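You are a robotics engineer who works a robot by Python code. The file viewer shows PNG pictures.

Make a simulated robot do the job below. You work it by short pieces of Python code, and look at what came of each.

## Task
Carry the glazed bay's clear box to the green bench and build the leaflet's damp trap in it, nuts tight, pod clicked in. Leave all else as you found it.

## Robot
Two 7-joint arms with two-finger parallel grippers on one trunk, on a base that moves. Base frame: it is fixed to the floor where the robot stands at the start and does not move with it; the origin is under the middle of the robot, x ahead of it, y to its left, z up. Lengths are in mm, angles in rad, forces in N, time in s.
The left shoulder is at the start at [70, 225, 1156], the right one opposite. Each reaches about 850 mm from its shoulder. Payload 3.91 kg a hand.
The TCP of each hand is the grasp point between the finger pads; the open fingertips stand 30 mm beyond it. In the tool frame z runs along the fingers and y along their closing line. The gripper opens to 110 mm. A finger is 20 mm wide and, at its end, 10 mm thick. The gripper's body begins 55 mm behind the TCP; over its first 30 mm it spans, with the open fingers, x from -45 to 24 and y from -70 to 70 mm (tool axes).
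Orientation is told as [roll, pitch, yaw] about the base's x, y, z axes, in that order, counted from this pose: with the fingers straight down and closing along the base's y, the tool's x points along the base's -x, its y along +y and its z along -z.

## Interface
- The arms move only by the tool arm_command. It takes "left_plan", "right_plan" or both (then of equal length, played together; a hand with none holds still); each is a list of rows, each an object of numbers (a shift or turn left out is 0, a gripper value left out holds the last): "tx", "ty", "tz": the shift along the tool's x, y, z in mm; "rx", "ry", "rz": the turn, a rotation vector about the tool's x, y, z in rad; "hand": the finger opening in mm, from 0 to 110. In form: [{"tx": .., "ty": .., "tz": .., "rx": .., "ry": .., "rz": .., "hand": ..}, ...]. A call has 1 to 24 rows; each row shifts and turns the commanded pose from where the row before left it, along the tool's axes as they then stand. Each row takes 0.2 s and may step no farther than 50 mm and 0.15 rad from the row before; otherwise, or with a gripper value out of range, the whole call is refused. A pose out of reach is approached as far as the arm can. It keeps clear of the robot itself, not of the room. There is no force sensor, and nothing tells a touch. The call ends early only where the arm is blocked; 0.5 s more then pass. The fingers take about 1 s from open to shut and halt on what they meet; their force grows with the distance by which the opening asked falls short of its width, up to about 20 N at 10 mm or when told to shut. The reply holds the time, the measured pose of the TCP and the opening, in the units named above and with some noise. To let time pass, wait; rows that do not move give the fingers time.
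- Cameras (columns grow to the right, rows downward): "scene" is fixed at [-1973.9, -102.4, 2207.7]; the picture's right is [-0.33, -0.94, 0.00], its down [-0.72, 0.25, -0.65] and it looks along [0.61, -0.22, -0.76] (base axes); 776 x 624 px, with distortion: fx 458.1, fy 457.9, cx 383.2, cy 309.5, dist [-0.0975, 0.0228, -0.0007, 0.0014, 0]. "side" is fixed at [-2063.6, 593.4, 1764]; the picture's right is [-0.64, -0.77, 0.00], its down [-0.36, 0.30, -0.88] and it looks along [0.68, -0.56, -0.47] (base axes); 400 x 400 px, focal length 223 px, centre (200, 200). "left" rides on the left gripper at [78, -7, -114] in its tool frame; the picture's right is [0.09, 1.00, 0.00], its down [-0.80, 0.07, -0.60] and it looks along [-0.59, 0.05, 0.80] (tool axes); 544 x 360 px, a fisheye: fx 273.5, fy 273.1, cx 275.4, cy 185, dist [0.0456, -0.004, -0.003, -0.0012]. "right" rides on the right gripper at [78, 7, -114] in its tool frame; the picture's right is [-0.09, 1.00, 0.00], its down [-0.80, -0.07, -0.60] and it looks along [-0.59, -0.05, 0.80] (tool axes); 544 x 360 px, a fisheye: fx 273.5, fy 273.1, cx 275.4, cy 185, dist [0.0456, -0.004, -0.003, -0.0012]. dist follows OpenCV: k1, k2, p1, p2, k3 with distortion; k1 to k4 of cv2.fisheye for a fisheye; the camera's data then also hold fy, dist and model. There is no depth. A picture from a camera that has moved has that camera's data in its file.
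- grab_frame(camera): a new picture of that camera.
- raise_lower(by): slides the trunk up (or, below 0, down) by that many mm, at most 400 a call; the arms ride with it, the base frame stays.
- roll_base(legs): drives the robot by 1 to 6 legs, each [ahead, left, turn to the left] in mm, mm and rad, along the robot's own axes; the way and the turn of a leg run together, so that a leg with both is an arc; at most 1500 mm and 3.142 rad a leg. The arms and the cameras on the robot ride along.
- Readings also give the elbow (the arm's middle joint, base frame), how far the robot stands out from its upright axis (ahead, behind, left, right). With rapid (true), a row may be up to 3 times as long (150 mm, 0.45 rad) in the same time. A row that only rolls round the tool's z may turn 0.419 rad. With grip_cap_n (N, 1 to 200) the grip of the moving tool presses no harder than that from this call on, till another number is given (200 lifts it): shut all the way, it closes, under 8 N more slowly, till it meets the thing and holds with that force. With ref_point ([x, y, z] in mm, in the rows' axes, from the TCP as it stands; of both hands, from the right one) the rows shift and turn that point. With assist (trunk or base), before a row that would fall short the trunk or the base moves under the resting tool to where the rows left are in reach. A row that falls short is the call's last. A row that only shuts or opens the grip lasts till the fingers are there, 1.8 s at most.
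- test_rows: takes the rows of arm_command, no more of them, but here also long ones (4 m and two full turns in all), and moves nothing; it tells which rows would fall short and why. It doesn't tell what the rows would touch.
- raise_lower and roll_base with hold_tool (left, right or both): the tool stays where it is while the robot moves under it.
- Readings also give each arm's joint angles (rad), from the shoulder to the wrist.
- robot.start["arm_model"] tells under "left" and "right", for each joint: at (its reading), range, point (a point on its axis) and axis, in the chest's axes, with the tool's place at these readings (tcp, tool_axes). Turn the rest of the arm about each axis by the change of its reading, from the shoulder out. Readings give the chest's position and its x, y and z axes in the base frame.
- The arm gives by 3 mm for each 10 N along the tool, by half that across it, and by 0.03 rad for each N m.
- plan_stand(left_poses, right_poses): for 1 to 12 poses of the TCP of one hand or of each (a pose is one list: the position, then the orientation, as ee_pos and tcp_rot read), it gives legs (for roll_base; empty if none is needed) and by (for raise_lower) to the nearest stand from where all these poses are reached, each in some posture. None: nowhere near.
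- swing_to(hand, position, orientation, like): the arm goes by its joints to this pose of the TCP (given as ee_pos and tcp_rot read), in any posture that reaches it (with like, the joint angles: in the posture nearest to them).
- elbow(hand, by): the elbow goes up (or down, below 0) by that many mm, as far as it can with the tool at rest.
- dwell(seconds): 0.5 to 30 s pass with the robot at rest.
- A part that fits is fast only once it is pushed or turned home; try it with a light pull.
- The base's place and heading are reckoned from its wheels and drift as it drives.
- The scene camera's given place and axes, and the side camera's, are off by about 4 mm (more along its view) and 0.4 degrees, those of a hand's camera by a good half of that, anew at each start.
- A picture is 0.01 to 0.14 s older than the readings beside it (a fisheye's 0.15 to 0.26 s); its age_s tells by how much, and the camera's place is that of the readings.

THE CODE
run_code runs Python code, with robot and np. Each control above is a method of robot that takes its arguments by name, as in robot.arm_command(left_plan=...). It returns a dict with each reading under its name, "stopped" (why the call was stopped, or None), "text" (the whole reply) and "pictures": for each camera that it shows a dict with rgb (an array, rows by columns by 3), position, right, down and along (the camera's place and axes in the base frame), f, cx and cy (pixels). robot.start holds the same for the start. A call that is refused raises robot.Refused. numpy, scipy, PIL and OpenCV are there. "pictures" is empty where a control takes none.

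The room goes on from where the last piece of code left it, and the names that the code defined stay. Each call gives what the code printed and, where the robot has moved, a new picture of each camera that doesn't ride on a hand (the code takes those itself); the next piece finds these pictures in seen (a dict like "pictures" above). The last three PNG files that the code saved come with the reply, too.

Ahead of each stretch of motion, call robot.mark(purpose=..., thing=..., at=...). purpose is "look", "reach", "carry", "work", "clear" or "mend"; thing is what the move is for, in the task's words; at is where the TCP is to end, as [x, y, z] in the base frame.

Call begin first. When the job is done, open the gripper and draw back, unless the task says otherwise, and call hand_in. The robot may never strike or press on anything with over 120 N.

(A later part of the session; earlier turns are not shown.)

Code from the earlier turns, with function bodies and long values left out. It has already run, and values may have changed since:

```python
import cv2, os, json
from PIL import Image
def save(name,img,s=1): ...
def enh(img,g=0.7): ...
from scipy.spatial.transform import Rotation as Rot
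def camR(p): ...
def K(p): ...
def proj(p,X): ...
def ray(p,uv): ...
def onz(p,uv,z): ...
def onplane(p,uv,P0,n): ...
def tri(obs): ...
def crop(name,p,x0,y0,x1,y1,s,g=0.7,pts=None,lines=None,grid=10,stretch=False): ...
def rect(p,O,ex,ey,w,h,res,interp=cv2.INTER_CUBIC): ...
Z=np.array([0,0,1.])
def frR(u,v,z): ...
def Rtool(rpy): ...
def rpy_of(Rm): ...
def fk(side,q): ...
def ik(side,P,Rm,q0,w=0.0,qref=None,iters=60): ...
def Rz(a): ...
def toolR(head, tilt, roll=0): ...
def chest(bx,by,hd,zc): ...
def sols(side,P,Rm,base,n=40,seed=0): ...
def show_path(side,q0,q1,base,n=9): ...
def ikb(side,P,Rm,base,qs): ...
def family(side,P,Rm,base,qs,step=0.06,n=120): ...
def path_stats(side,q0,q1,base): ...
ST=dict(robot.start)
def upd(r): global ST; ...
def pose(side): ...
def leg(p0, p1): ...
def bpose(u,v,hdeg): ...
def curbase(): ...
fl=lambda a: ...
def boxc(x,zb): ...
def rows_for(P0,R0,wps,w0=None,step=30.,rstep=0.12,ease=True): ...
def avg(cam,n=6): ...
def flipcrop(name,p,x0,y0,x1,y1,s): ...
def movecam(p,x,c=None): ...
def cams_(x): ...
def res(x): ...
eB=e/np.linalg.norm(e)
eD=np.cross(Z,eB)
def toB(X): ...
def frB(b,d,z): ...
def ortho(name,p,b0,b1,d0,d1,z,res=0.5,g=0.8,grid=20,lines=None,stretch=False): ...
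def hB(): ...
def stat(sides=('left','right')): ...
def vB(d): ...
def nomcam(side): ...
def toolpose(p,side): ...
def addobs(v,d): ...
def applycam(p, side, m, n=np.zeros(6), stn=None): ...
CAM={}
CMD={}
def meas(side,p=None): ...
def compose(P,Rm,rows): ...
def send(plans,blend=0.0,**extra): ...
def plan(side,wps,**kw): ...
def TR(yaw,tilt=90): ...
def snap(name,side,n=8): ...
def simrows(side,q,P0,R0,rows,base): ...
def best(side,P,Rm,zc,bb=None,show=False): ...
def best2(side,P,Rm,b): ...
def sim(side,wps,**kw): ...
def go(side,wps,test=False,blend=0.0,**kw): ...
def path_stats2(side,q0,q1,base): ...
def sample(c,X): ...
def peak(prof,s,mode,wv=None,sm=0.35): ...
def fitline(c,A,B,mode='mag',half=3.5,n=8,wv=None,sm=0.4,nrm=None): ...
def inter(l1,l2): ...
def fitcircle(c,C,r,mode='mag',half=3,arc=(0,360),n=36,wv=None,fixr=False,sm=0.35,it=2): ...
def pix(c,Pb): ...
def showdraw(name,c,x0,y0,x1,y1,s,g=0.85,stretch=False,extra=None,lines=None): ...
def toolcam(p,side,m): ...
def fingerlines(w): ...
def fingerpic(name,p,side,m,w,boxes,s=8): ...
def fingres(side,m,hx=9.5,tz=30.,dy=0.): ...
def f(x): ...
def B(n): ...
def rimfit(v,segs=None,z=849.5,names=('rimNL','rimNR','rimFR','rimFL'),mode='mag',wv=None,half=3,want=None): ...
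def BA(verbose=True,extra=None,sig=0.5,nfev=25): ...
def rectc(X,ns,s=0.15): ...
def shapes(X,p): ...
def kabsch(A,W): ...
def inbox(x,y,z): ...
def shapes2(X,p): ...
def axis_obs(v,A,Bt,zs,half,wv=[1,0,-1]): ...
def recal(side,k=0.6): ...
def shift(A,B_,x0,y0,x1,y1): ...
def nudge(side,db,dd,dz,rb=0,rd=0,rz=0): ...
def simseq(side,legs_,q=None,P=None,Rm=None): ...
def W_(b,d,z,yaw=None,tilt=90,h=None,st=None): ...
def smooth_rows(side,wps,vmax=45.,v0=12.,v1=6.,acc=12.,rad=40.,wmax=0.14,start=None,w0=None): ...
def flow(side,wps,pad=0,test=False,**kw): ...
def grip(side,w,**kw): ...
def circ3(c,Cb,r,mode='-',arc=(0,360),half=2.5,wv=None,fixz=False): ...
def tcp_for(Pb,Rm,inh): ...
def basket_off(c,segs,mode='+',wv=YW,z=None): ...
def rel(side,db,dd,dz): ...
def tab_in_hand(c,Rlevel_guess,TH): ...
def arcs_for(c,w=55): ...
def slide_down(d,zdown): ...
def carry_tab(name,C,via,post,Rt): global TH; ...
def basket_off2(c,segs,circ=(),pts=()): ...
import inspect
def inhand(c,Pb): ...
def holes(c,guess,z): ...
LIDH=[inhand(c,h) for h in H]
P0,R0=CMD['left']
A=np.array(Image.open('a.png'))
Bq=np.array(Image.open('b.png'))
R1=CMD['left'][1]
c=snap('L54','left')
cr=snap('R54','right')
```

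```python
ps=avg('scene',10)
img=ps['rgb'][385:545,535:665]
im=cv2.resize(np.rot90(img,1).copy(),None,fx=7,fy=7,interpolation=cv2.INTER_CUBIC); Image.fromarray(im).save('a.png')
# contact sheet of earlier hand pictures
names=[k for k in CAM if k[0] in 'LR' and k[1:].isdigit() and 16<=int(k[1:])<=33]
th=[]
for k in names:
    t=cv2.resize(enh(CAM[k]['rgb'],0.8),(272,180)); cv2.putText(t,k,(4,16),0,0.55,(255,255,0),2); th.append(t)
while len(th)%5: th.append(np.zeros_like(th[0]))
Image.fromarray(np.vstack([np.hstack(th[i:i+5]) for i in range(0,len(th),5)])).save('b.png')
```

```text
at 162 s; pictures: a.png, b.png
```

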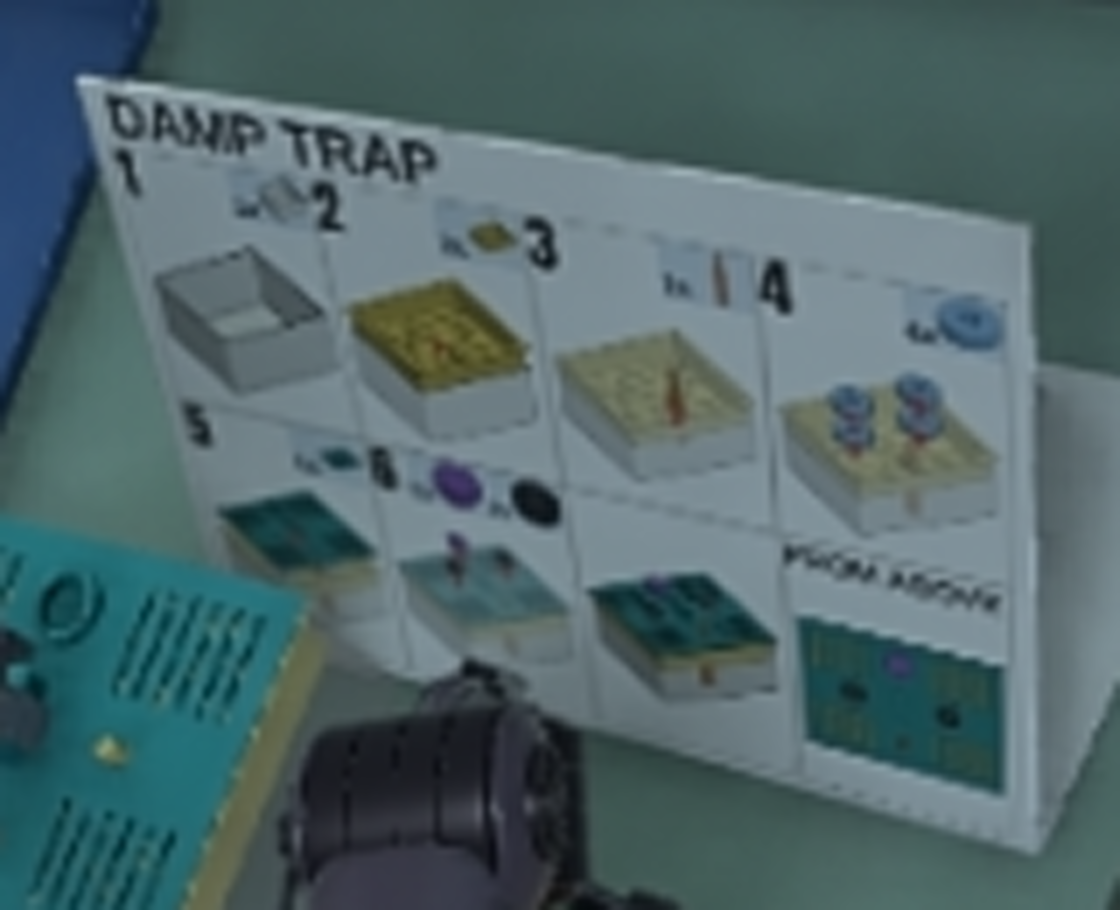

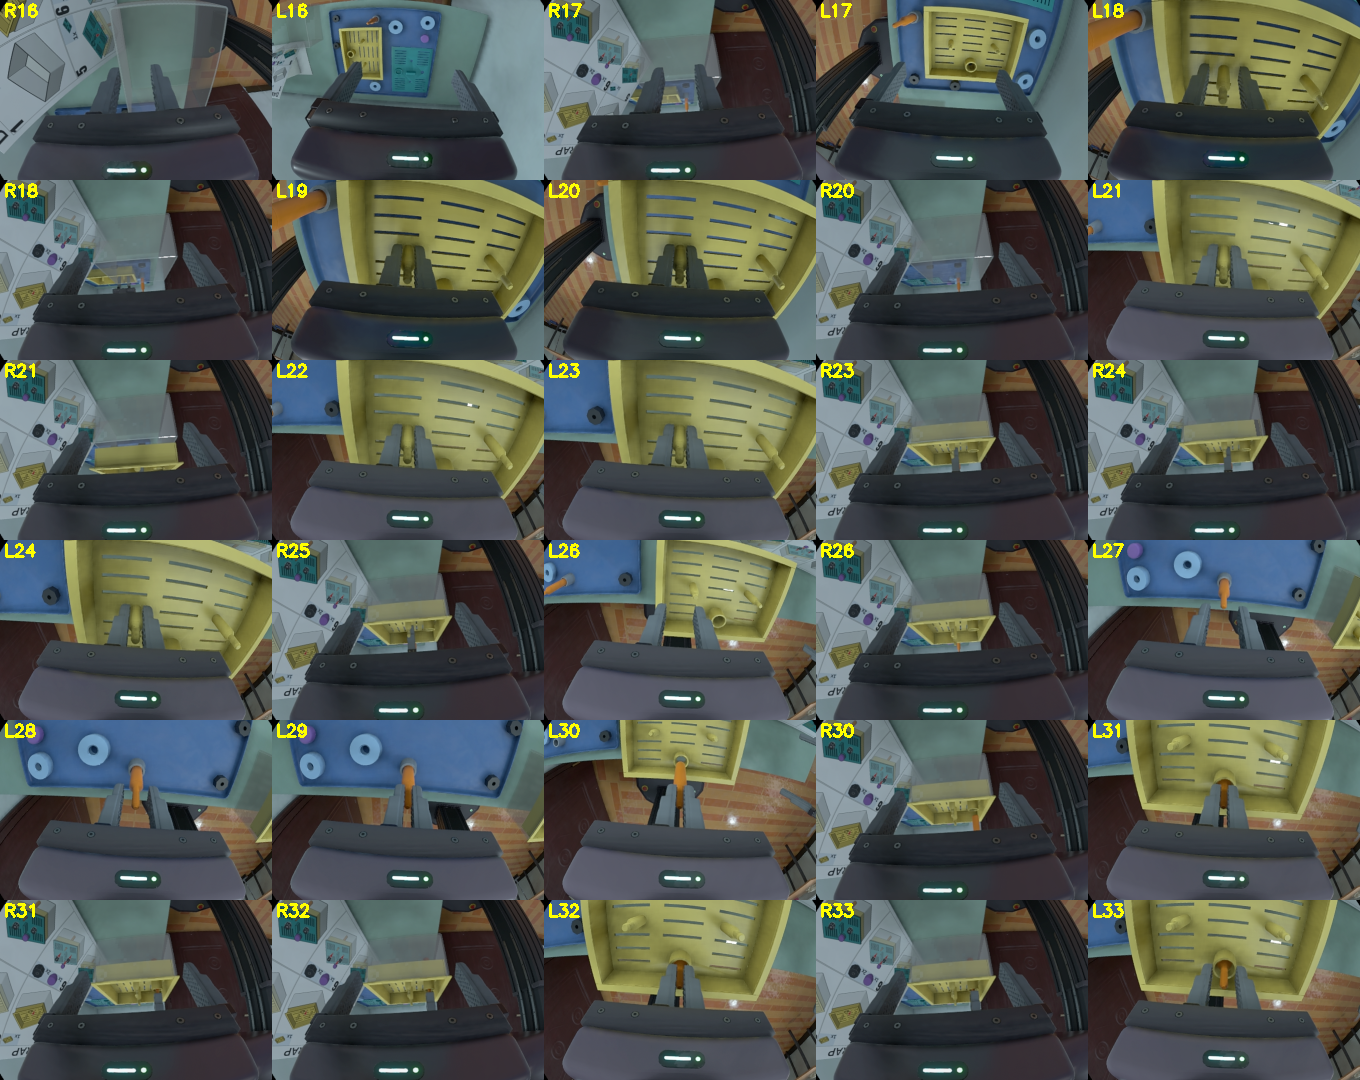

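```python
def vis(c,Pb,m=14):
    X=frB(*Pb); uv=proj(c,X)[0]; return (m<uv[0]<544-m and m<uv[1]<200), np.linalg.norm(X-c['position']), uv
for nm,Pb in [('nut1',(630.5,71,823.6)),('nut2',(643.5,190.8,823.6))]:
    L=[]
    for k,c in CAM.items():
        if k[0] in 'LT' and 'rgb' in c and c['rgb'].shape[1]==544:
            ok,dist,uv=vis(c,Pb)
            if ok and dist<420: L.append((round(dist),k))
    L.sort(); print(nm,L)
    th=[]
    for dist,k in L[:15]:
        t=ortho(None,CAM[k],Pb[0]-28,Pb[0]+28,Pb[1]-28,Pb[1]+28,Pb[2],res=0.22,g=0.55,grid=10); cv2.putText(t,k,(150,240),0,0.6,(255,255,0),2); th.append(t)
    while len(th)%5: th.append(np.zeros_like(th[0]))
    Image.fromarray(np.vstack([np.hstack(th[i:i+5]) for i in range(0,len(th),5)])).save(nm+'.png')
```

```text
nut1 [(256, 'L24'), (258, 'L23'), (285, 'L22'), (298, 'L21'), (303, 'L28'), (303, 'L29'), (305, 'L33'), (308, 'L32'), (309, 'L31'), (323, 'L54'), (328, 'L26'), (331, 'L53'), (332, 'L20'), (337, 'L52'), (338, 'L27'), (354, 'L47'), (355, 'L51'), (400, 'L30'), (403, 'L17')]
nut2 [(302, 'L28'), (302, 'L29'), (326, 'L20'), (399, 'L17')]
at 162 s; pictures: nut1.png, nut2.png
```

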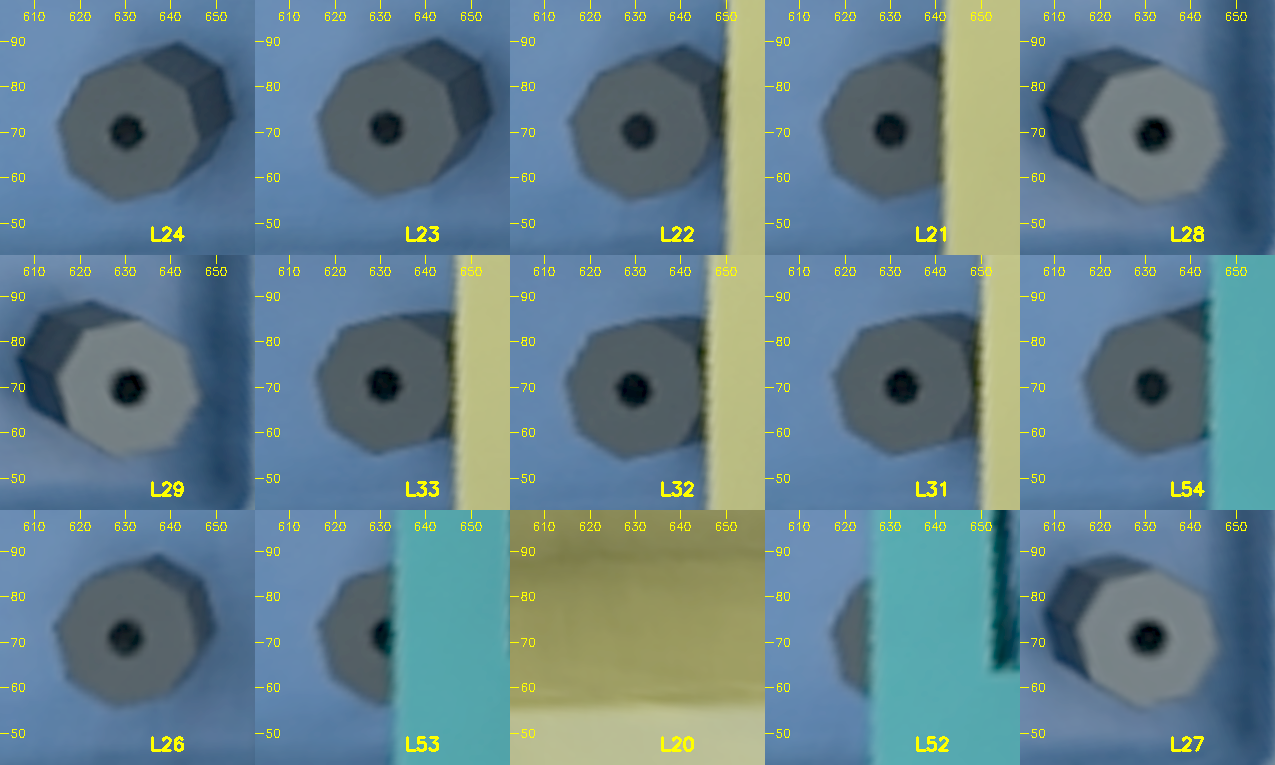

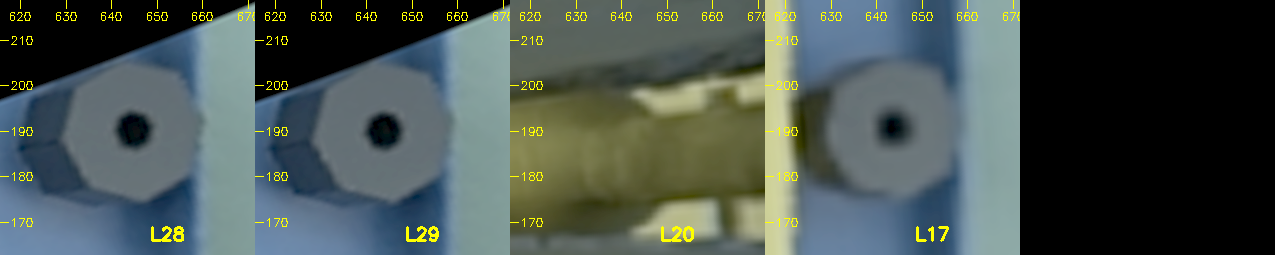

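```python
from scipy.optimize import least_squares, minimize
from scipy.ndimage import map_coordinates, gaussian_filter
def octfit(c,C,a0,ap=14.4,sides=range(8),show=False):
    # fit octagon (flat normals at a0+45k) on plane z=C[2]; edges by gradient magnitude
    img=gaussian_filter(c['rgb'].astype(float),(0.5,0.5,0)); C=np.array(C,float); x=np.array([C[0],C[1],a0,ap])
    for it in range(3):
        Pts=[];Ks=[]
        for k in sides:
            a=np.radians(x[2]+45*k); n=np.array([np.cos(a),np.sin(a)]); t=np.array([-n[1],n[0]])
            for s in np.linspace(-3.8,3.8,5):
                o=np.linspace(-2.2,2.2,45); Q=x[:2]+t*s+np.outer(x[3]+o,n)
                uv=proj(c,[frB(q[0],q[1],C[2]) for q in Q])
                v=np.stack([map_coordinates(img[...,ch],[uv[:,1],uv[:,0]],order=3,mode='nearest',prefilter=False) for ch in range(3)],1)
                g=np.linalg.norm(np.gradient(v,axis=0),axis=1); i=g.argmax()
                if 0<i<44: Pts.append(Q[i]); Ks.append(k)
        Pts=np.array(Pts); Ks=np.array(Ks)
        f=lambda x:((Pts-x[:2])*np.c_[np.cos(np.radians(x[2]+45*Ks)),np.sin(np.radians(x[2]+45*Ks))]).sum(1)-x[3]
        r=least_squares(f,x,loss='soft_l1',f_scale=0.2); x=r.x
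    return x,np.std(r.fun),len(Pts)
for k in ['L24','L28','L29','L27','L47']: print(k,octfit(CAM[k],(630.8,70.5,823.6),16.5))
for k in ['L28','L29']: print(k,octfit(CAM[k],(644.3,190.2,823.6),28.5))
simseq('left',[('nut1',[W_(832,78,990,-180),W_(650,72,985,-85),W_(630.8,70.8,885,-73.5)]),('down',[W_(630.8,70.8,838,-73.5)]),('up',[W_(630.8,70.8,960,-73.5),W_(700,75,985,-45),W_(776.5,78.5,975,-22)]),('on',[W_(776.5,78.5,960,-22)]),('turn',[W_(776.5,78.5,958,-100),W_(776.5,78.5,956,-180),W_(776.5,78.5,954,-260),W_(776.5,78.5,952,-337)])])
simseq('right',[('brace',[W_(975,78.5,955,90,27),W_(961,78.5,936,90,27)])])
```

```text
L24 (array([630.42,  70.04,  14.93,  14.79]), np.float64(0.49012130566059914), 39)
L28 (array([631.82,  69.57,  13.86,  14.48]), np.float64(0.5215060124671957), 40)
L29 (array([630.7 ,  69.91,  12.54,  14.33]), np.float64(0.32432668718998003), 40)
L27 (array([630.55,  71.18,  14.91,  14.24]), np.float64(0.5109877892006855), 40)
L47 (array([630.11,  71.05,  14.86,  14.77]), np.float64(0.32948290849106776), 38)
L28 (array([645.01, 190.09,  32.38,  14.63]), np.float64(0.42456472486877606), 38)
L29 (array([643.98, 189.97,  32.07,  14.56]), np.float64(0.36749793082741494), 38)
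nut1 ok [ 1.67  0.72 -2.04  2.13 -1.18 -0.15  1.65] m [1.02 0.44 0.52 0.28 0.13 1.73 1.35] elb [ 366.   15. 1262.]
down ok [ 1.57  0.68 -2.1   2.04 -1.08 -0.23  1.59] m [1.35 1.08 0.47 0.43 0.33 1.77 1.38] elb [ 375.   22. 1237.]
up ok [ 1.75  0.27 -1.76  1.95 -1.37  0.1   2.86] m [1.14 0.67 0.5  0.28 0.09 1.82 0.14] elb [ 489.   67. 1296.]
on ok [ 1.73  0.26 -1.79  1.93 -1.35  0.07  2.85] m [1.24 0.66 0.78 0.58 0.12 1.94 0.15] elb [ 491.   69. 1288.]
turn ok [ 2.29 -0.06 -2.36  2.02 -0.56  0.35 -2.35] m [0.67 0.34 0.2  0.49 0.13 1.65 0.26] elb [ 581.   10. 1434.]
brace ok [-1.14  1.83  0.46  2.   -0.2   0.73  0.79] m [0.01 0.74 2.03 0.48 0.48 1.24 2.22] elb [1287. -141. 1264.]
at 162 s; pictures: none, as the robot has not moved
```

```python
def both(pl,pad=1,test=False,**extra):
    n=max(len(v) for v in pl.values())+pad; pl={s:v+[{'tx':0.}]*(n-len(v)) for s,v in pl.items()}
    for i in range(0,n,24):
        ch={s:v[i:i+24] for s,v in pl.items()}
        t=robot.test_rows(**{s+'_plan':v for s,v in ch.items()})['text']
        if test or not t.startswith('every row'):
            print(n,t)
            if test: return
            raise RuntimeError('not in reach')
        r=send(ch,**extra)
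        if r['stopped'] or max(np.linalg.norm(meas(s)[0]-CMD[s][0]) for s in pl)>9: print(r['text'][-600:]); raise RuntimeError('fell short')
    return r
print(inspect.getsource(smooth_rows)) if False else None
rl=[{'hand':30.}]+smooth_rows('left',[(rel('left',0,0,42),CMD['left'][1],46.),W_(670,72,990,-100,h=48),W_(631,70.5,935,-77,h=48),W_(631,70.5,885,-75.7,h=48)],v0=10,v1=8,rad=25,w0=30.)
rr=[{'tx':0.}]*7+smooth_rows('right',[W_(975,78.5,957,90,28),W_(961,78.5,945,90,27)],v0=8,v1=4,vmax=22,rad=10)
print(len(rl),len(rr)); print(rl[:4])
both({'left':rl,'right':rr},test=True)
```

```text
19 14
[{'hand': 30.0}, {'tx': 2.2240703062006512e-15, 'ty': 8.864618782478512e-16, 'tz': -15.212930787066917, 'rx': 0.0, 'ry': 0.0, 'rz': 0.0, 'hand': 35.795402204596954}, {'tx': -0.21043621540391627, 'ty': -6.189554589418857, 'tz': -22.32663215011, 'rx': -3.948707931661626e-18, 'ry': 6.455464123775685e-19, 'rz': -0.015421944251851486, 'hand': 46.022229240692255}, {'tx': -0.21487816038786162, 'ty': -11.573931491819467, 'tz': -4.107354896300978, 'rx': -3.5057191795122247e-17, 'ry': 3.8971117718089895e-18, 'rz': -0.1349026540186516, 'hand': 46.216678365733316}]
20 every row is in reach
at 162 s; pictures: scene, side
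```

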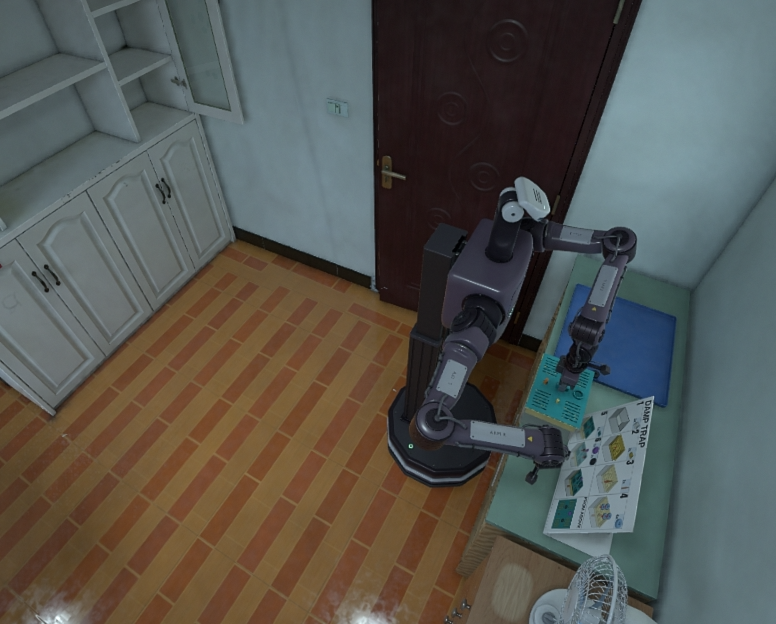

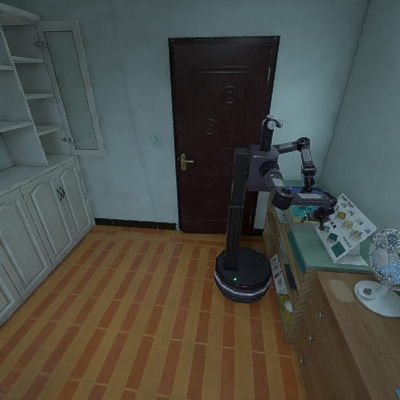

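```python
robot.mark(purpose='clear',thing='green lid',at=[float(v) for v in rel('left',0,0,42)])
grip('left',30)
robot.mark(purpose='reach',thing='first nut (right hand: box, to steady it)',at=[float(v) for v in frB(631,70.5,838)])
both({'left':rl[1:],'right':rr[1:]})
stat()
c=snap('L55','left'); cr=snap('R55','right')
print(octfit(c,(630.8,70.5,823.6),14.3))
crop('a.png',c,0,0,544,360,2,g=0.7,grid=20)
crop('b.png',cr,0,0,544,360,2,g=0.8,grid=20)
```

```text
left 1 rows; at [831.5  78.6 949.3] err [-1.1 -0.3 -0.7] [ 0.05  0.09 -0.24] w 30.2
left 19 rows; at [628.9  69.9 884.8] err [-2.1 -0.6 -0.2] [ 0.01 -0.11 -0.3 ] w 47.4
right 19 rows; at [959.7  77.6 945.2] err [-1.3 -0.9  0.2] [0.01 0.04 0.24] w 110.0
t 167.4 base [ 775.46 -295.79] -0.2 chest z 1244.9
left tcp [628.1  70.  884.7] rpy [ -0.1   0.  -76. ] w 47.4 elb [ 376.   19. 1278.] q [ 1.75  0.68 -2.13  2.12 -1.11 -0.12  1.63]
right tcp [960.1  76.5 945.1] rpy [  0.1 -63.   90.2] w 110.0 elb [1289. -137. 1280.] q [-1.02  1.86  0.33  2.02 -0.13  0.74  0.82]
(array([631.21,  70.88,  14.94,  14.56]), np.float64(0.29711993145307086), 39)
at 167 s; pictures: scene, side, a.png, b.png
```

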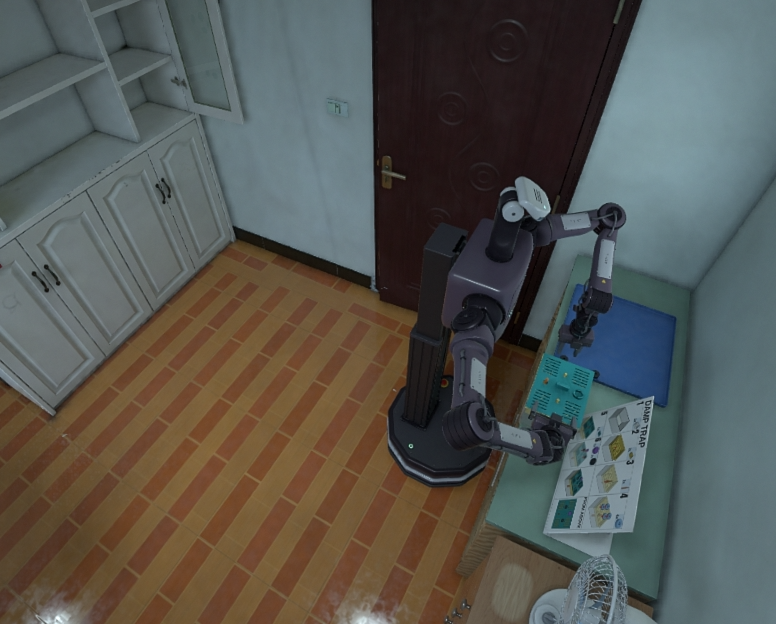

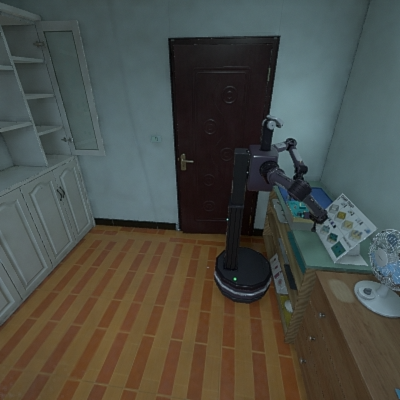

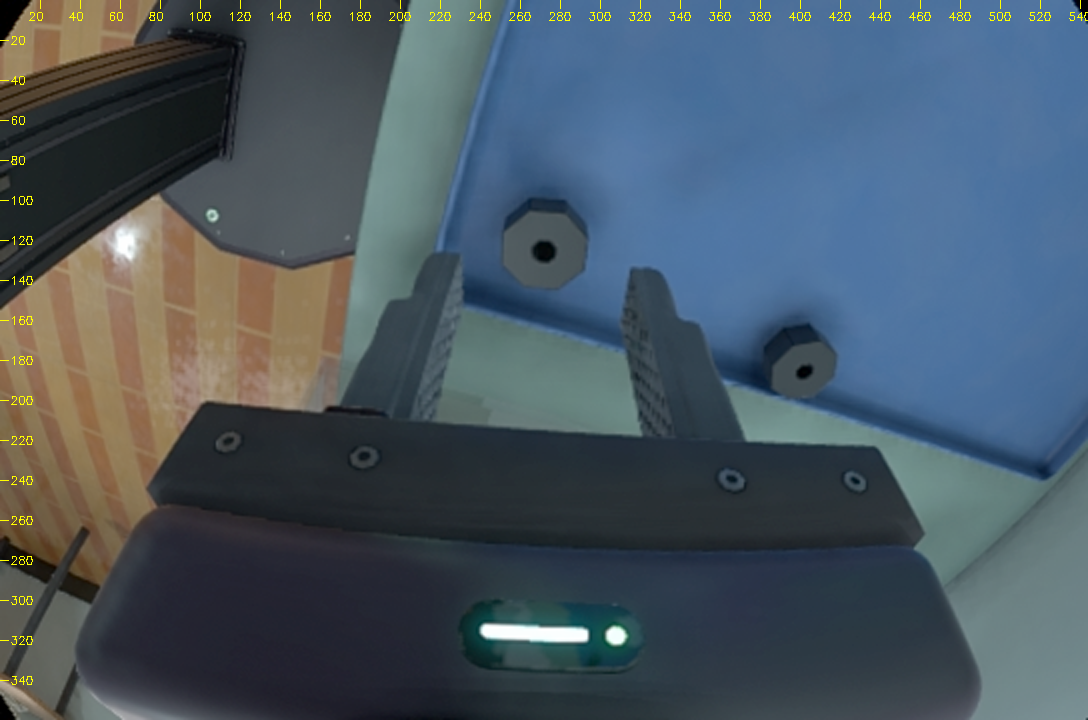

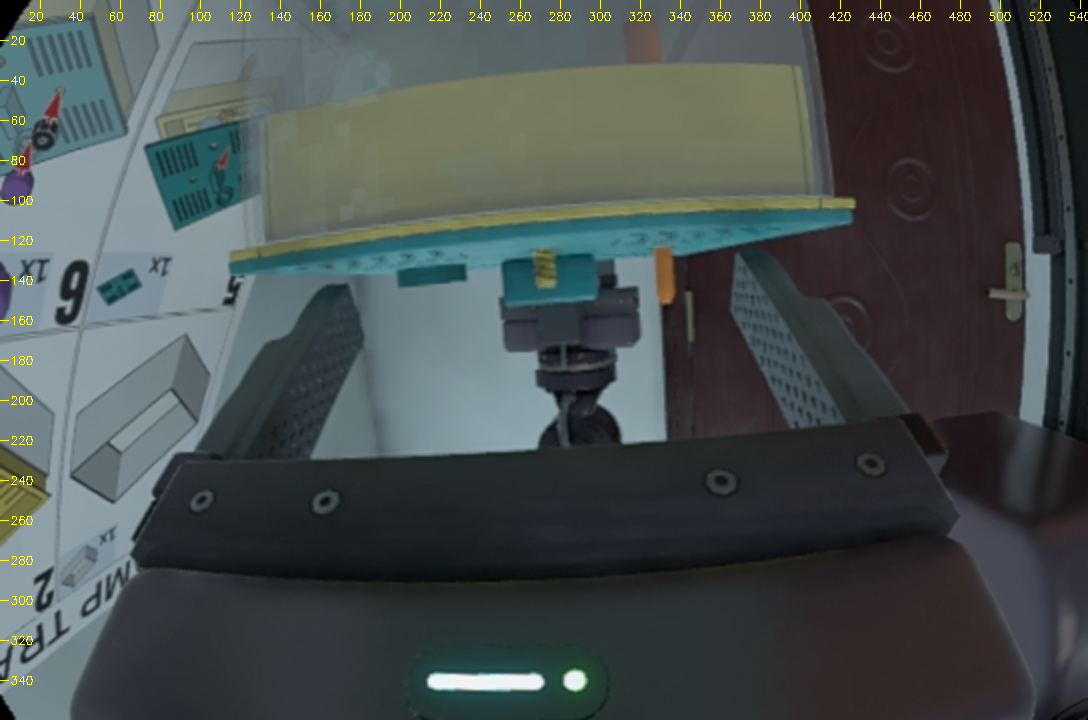

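```python
cr=snap('R55','right',n=24); c=CAM['L55']
print(toB(cr['position']))
crop('a.png',cr,255,112,292,152,22,g=0.9,grid=5,stretch=True)
tips=[cr['P']+cr['R']@np.array([10,s*60,29.5]) for s in(-1,1)]; print([toB(t) for t in tips])
Lc=lambda a,b_,z:frB(831.5+117*a,78.3+89*b_,z)
crop('b.png',cr,100,85,440,175,3,g=0.8,pts=tips+[Lc(1,1,916.5),Lc(1,-1,916.5),Lc(1,1,912.5),Lc(1,-1,912.5),frB(886,78.3,930.5),frB(886,78.3,916.5),frB(939,18,916.5),frB(939,138,916.5)])
crop('c.png',c,235,85,310,160,12,g=0.6,grid=10)
print(octfit(c,(644,190.2,823.6),32.2))
```

```text
[1088.96   69.46  928.1 ]
[array([937.65, 137.49, 922.94]), array([938.15,  17.49, 922.91])]
(array([644.67, 192.15,  31.82,  15.03]), np.float64(0.5601374203560877), 36)
at 167 s; pictures: a.png, b.png, c.png
```

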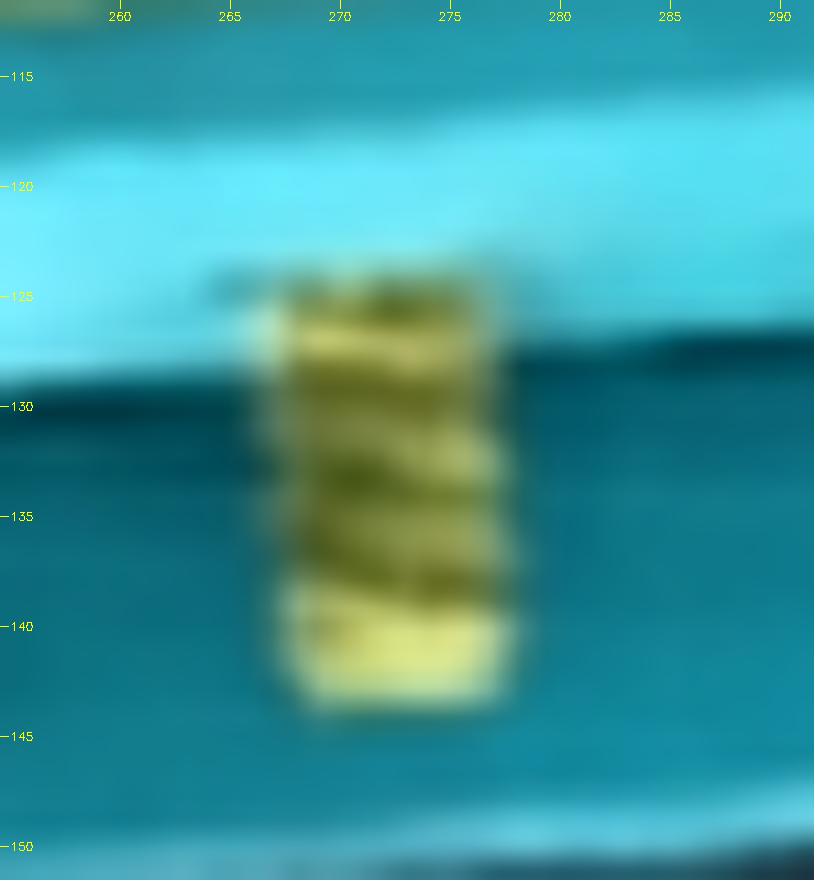

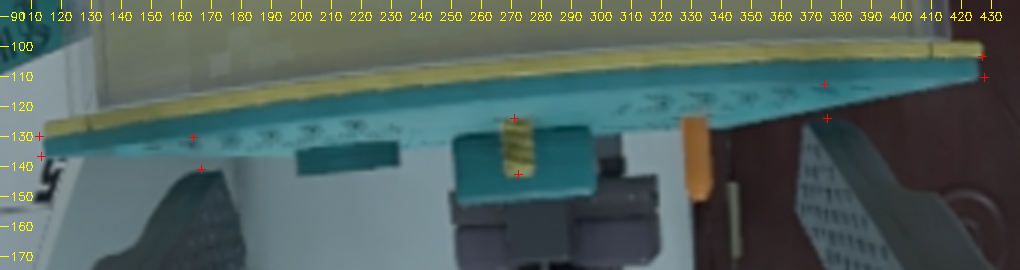

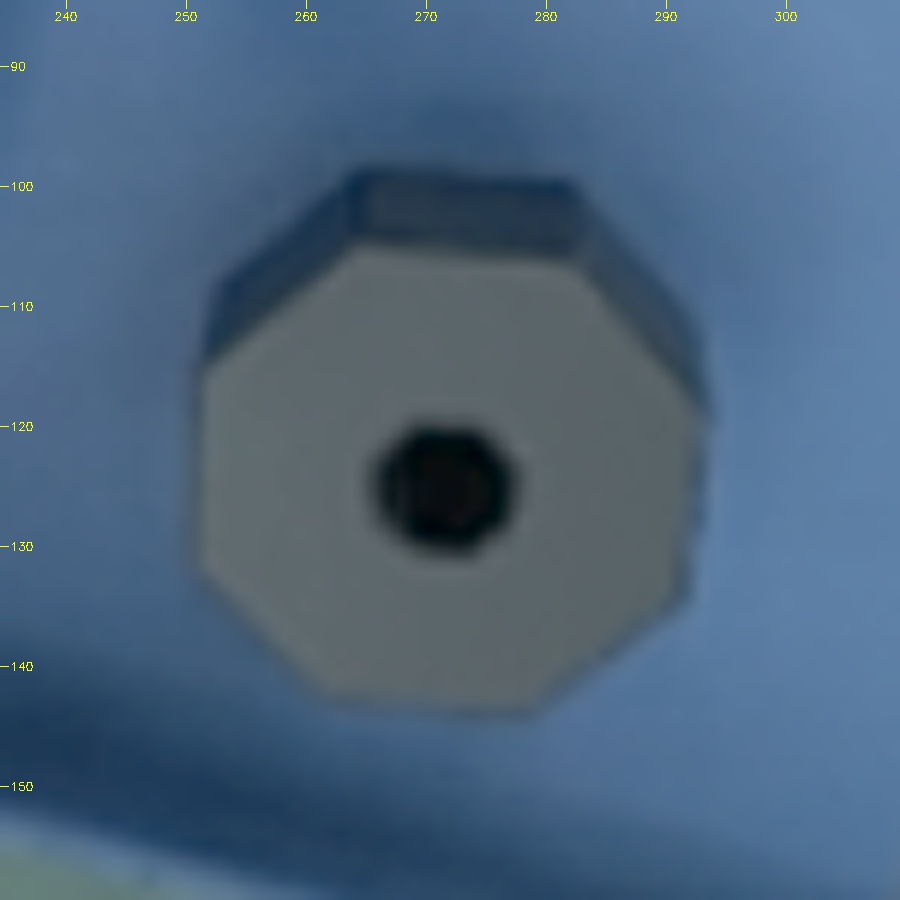

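```python
th=[]
def postview(c,Pb,half=9,z0=-22,z1=4,res=0.075):
    X=frB(*Pb); v=X-c['position']; v[2]=0; v/=np.linalg.norm(v); rt=np.cross(v,Z)
    im=rect(c,X-v*3.5-rt*half+Z*z1,rt,-Z,2*half,z1-z0,res); lo,hi=np.percentile(im,[1,99.7]); return np.ascontiguousarray((np.clip((im.astype(float)-lo)/(hi-lo),0,1)*255).astype(np.uint8))
for k,Pb in [('R55',(886,78.3,930.5)),('R54',(886,78.3,930.5)),('R47',(886,78.3,930.5)),('R33',(889.5,78.3,930.5)),('R26',(889.5,78.3,930.5)),('L54',(886.5,78.3,930.5)),('L54',(776.8,78.3,930.5)),('L33',(889.5,78.3,930.5)),('L33',(779.4,78.3,930.5)),('L24',(889.5,78.3,930.5))]:
    t=postview(CAM[k],Pb); cv2.putText(t,k,(4,16),0,0.55,(255,0,0),2); th.append(t)
Image.fromarray(np.vstack([np.hstack(th[i:i+5]) for i in range(0,len(th),5)])).save('a.png')
cr=CAM['R55']
im=cv2.resize(np.rot90(enh(cr['rgb'][10:170,0:130],0.8),-1).copy(),None,fx=6,fy=6,interpolation=cv2.INTER_CUBIC); Image.fromarray(im).save('b.png')
```

```text
at 167 s; pictures: a.png, b.png
```

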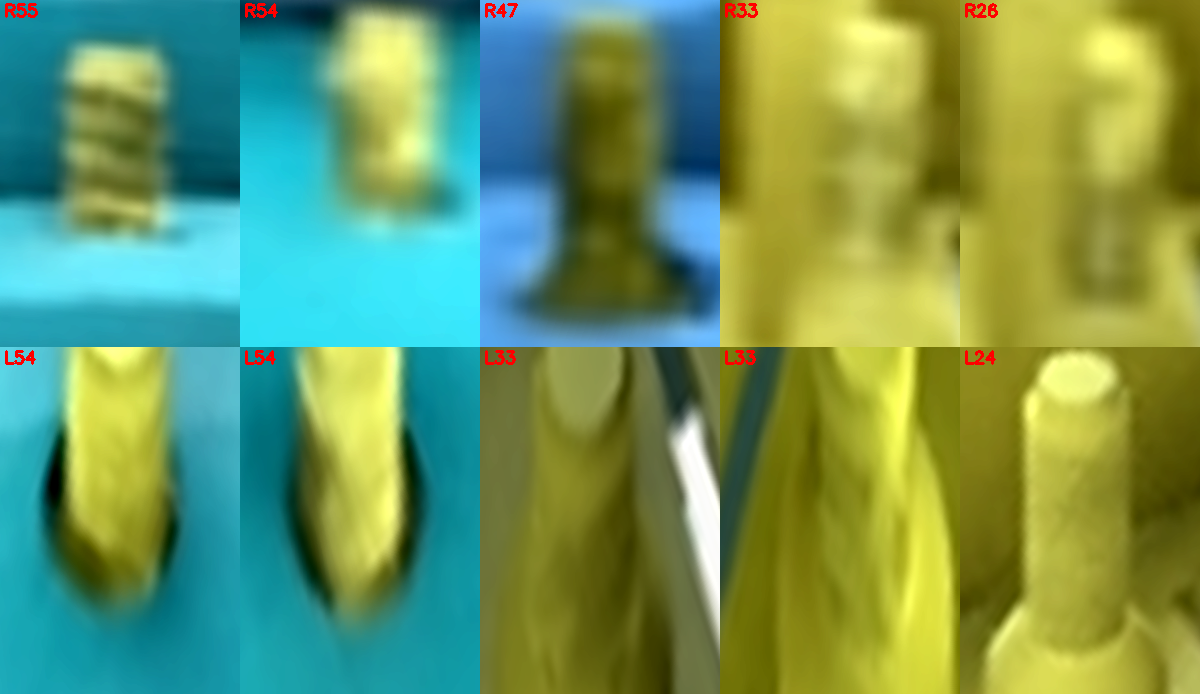

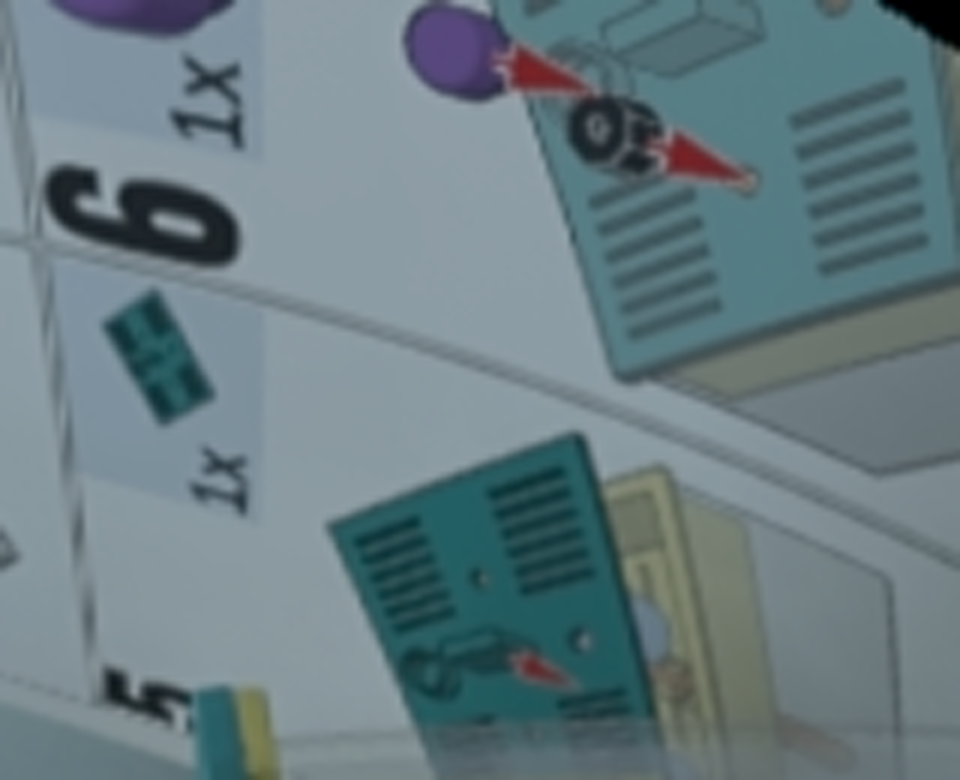

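```python
c=CAM['L55']
def on_vplane(c,uv,Pb,nb):
    d=ray(c,uv)[0]; n=nb[0]*eB+nb[1]*eD; t=((frB(*Pb)-c['position'])@n)/(d@n); return toB(c['position']+t*d)
a=np.radians(14.9+180); n=(np.cos(a),np.sin(a))
Pf=(631.2+14.5*n[0],70.9+14.5*n[1],820)
print(on_vplane(c,(273,105.2),Pf,n),on_vplane(c,(273,98.9),Pf,n))
Pm=toB(c['P']); print(Pm)
db,dd=631.2-Pm[0],70.9-Pm[1]
R1=Rot.from_rotvec(np.radians(0.8)*Z).as_matrix()@CMD['left'][1]
rl=smooth_rows('left',[(rel('left',db,dd,-25),R1,None),(rel('left',db,dd,-46),R1,40.)],v0=12,v1=4,vmax=20)
rr=plan('right',[(rel('right',0.8,0.8,-4),CMD['right'][1],None,4),(rel('right',0.8,0.8,-9),CMD['right'][1],None,1.7)])
print(len(rl),len(rr))
both({'left':rl,'right':rr})
stat()
c=snap('L56','left'); cr=snap('R56','right')
print(octfit(c,(630.8,70.5,823.6),14.3,sides=[0,1,3,4,5,7]))
crop('a.png',c,180,80,370,220,5,g=0.7,grid=20)
crop('b.png',cr,100,85,440,175,3,g=0.8)
```

```text
[617.33  66.64 822.13] [617.35  66.56 808.87]
[628.91  69.94 884.81]
4 5
left 6 rows; at [633.4  70.7 840.4] err [ 0.2 -0.8  1.4] [ 0.12 -0.35 -0.3 ] w 39.9
right 6 rows; at [960.2  80.5 938.7] err [-1.6  1.2  2.7] [0.04 0.47 0.34] w 110.0
t 169.4 base [ 775.46 -295.79] -0.2 chest z 1245.5
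left tcp [632.8  71.9 840.5] rpy [  0.   -0.4 -75.2] w 39.9 elb [ 389.   33. 1255.] q [ 1.65  0.62 -2.19  2.03 -1.02 -0.19  1.59]
right tcp [960.1  80.3 937.8] rpy [ -0.1 -63.4  90.4] w 110.0 elb [1278. -120. 1287.] q [-1.02  1.94  0.24  1.99  0.01  0.75  0.87]
(array([632.83,  71.48,  14.38,  14.58]), np.float64(0.27419814589736774), 30)
at 169 s; pictures: scene, side, a.png, b.png
```

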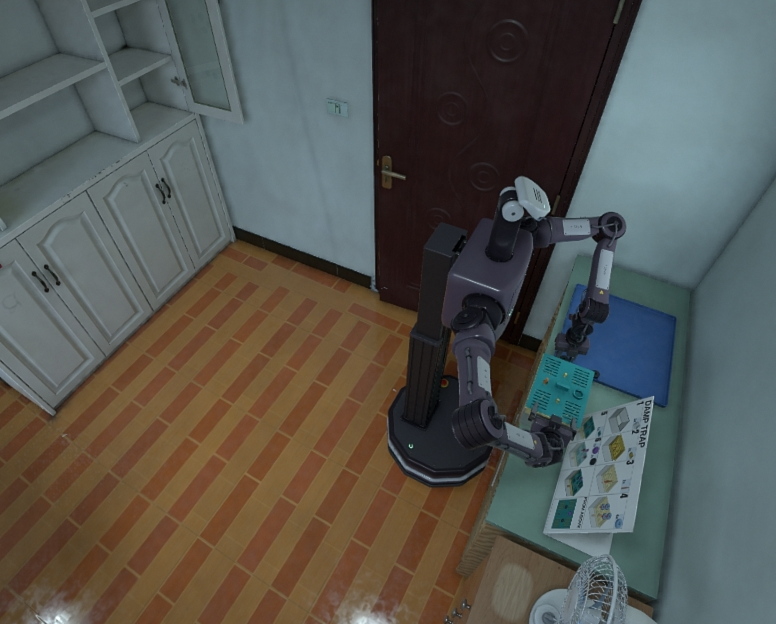

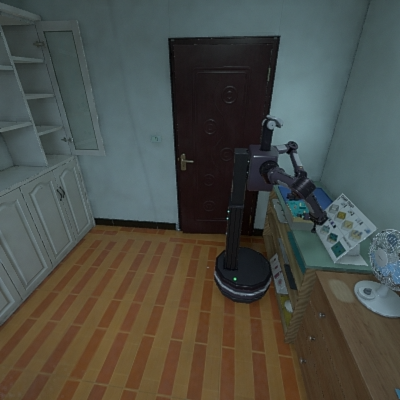

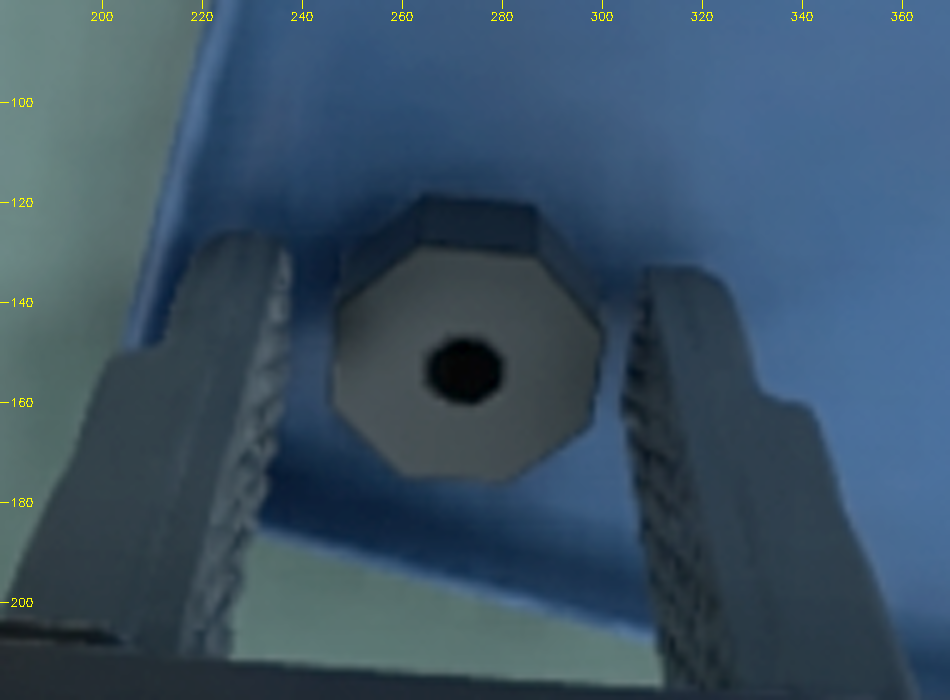

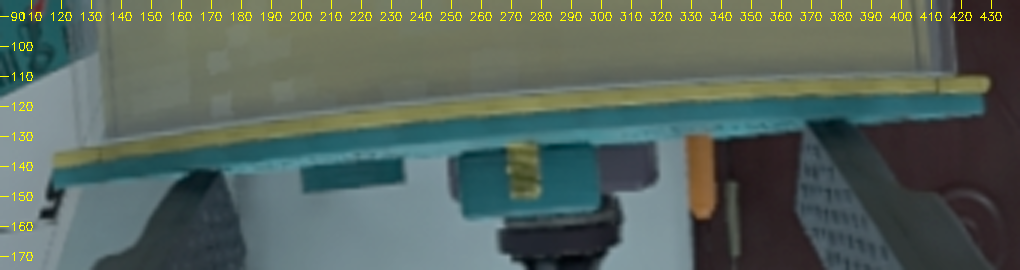

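```python
c=CAM['L56']; print(toB(c['position']),toB(c['P']))
X,e=tri([(CAM['L55'],(271.5,125.3)),(c,(272.6,153.6))]); print(toB(X),e)
def octv(C,a0,ap,z): 
    r=ap/np.cos(np.radians(22.5)); return [frB(C[0]+r*np.cos(np.radians(a0+22.5+45*k)),C[1]+r*np.sin(np.radians(a0+22.5+45*k)),z) for k in range(9)]
for zt in (820,822,823.6):
    x,_,_=octfit(c,(632,71.3,zt),14.3,sides=[0,1,3,4,5,7]); 
    a=np.radians(x[2]+180); n=(np.cos(a),np.sin(a)); Pf=(x[0]+x[3]*n[0],x[1]+x[3]*n[1],820)
    print(zt,x,on_vplane(c,(275.5,129.6),Pf,n)[2],on_vplane(c,(275.5,119.3),Pf,n)[2])
th=[]
for k in ['L24','L28','L56']:
    cc=CAM[k]; x,_,_=octfit(cc,(631,70.5,822.5),14.3,sides=range(8) if k!='L56' else [0,1,3,4,5,7]); uv=proj(cc,frB(x[0],x[1],815))[0].astype(int); h=22 if k!='L56' else 40
    crop('t.png',cc,uv[0]-h,uv[1]-h,uv[0]+h,uv[1]+h,440/(2*h),g=0.6,lines=[octv(x,x[2],x[3],822.5),octv(x,x[2],x[3],806.5)]); th.append(np.array(Image.open('t.png')))
Image.fromarray(np.hstack(th)).save('t.png')
```

```text
[560.19  46.29 953.84] [633.45  70.7  840.39]
[626.    68.77 835.71] [array([ 0.1, -0. ]), array([-0.2,  0. ])]
820 [634.84  72.17  14.12  15.  ] 819.286383978522 805.1752627733226
822 [633.72  71.79  14.3   14.75] 821.2439092162911 807.3382674150687
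823.6 [632.81  71.47  14.29  14.57] 822.890470586163 809.1574986507314
at 169 s; pictures: t.png
```

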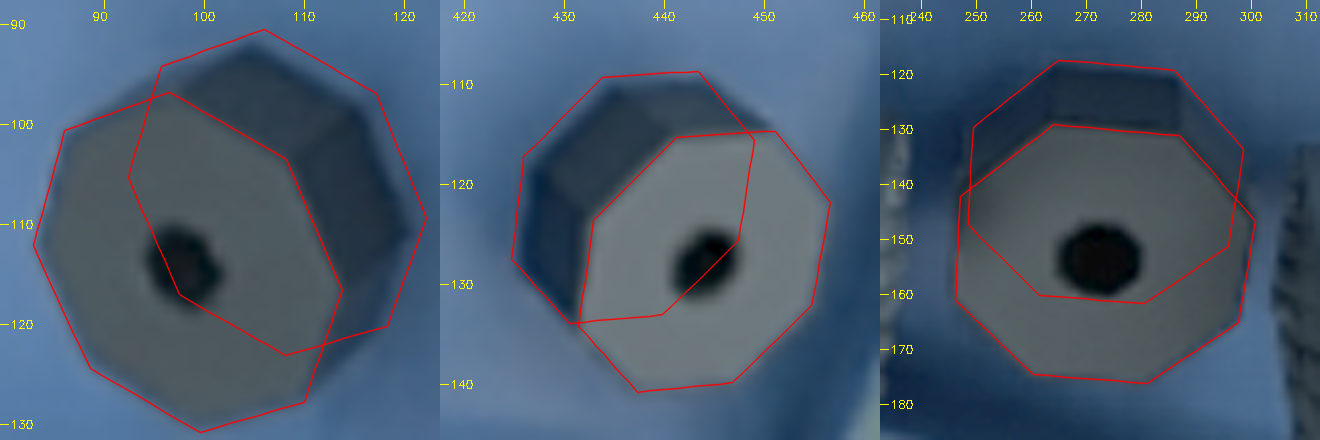

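```python
send({'left':[{'hand':0.0}]})
c=snap('L57','left')
x,e,n=octfit(c,(632.8,71,823.6),14.3,sides=[0,1,3,4,5,7]); print(x,e,n)
NUT=inhand(c,(x[0],x[1],823.6)); print('nut top in hand',NUT,'w',ST['left_width'])
crop('a.png',c,200,90,350,200,6,g=0.7,grid=20)
simseq('left',[('up',[W_(633,71,975,-75),W_(760,75,1005,-45),W_(886,78.5,1000,-22),W_(886,78.5,980,-22)]),('on',[W_(886,78.5,962,-22)]),('turn',[W_(886,78.5,958,-100),W_(886,78.5,956,-180),W_(886,78.5,954,-260),W_(886,78.5,952,-337)])])
```

```text
left 1 rows; at [633.1  71.  840. ] err [-0.2 -0.5  1. ] [ 0.08 -0.28 -0.3 ] w 28.8
[631.91  70.65  15.52  14.44] 0.2631380107533223 29
nut top in hand [ 1.36  0.03 16.35] w 28.8
up ok [ 1.8  -0.1  -1.79  1.6  -1.32  0.22  2.89] m [1.02 0.3  0.42 0.28 0.12 1.75 0.11] elb [ 600.   66. 1311.]
on ok [ 1.77 -0.11 -1.82  1.59 -1.29  0.19  2.89] m [1.19 0.29 0.75 0.92 0.18 1.81 0.11] elb [ 603.   67. 1302.]
turn ok [ 2.32 -0.39 -2.34  1.71 -0.42  0.54 -2.15] m [0.64 0.01 0.23 0.8  0.19 1.46 0.22] elb [ 678.  -15. 1421.]
at 170 s; pictures: scene, side, a.png
```

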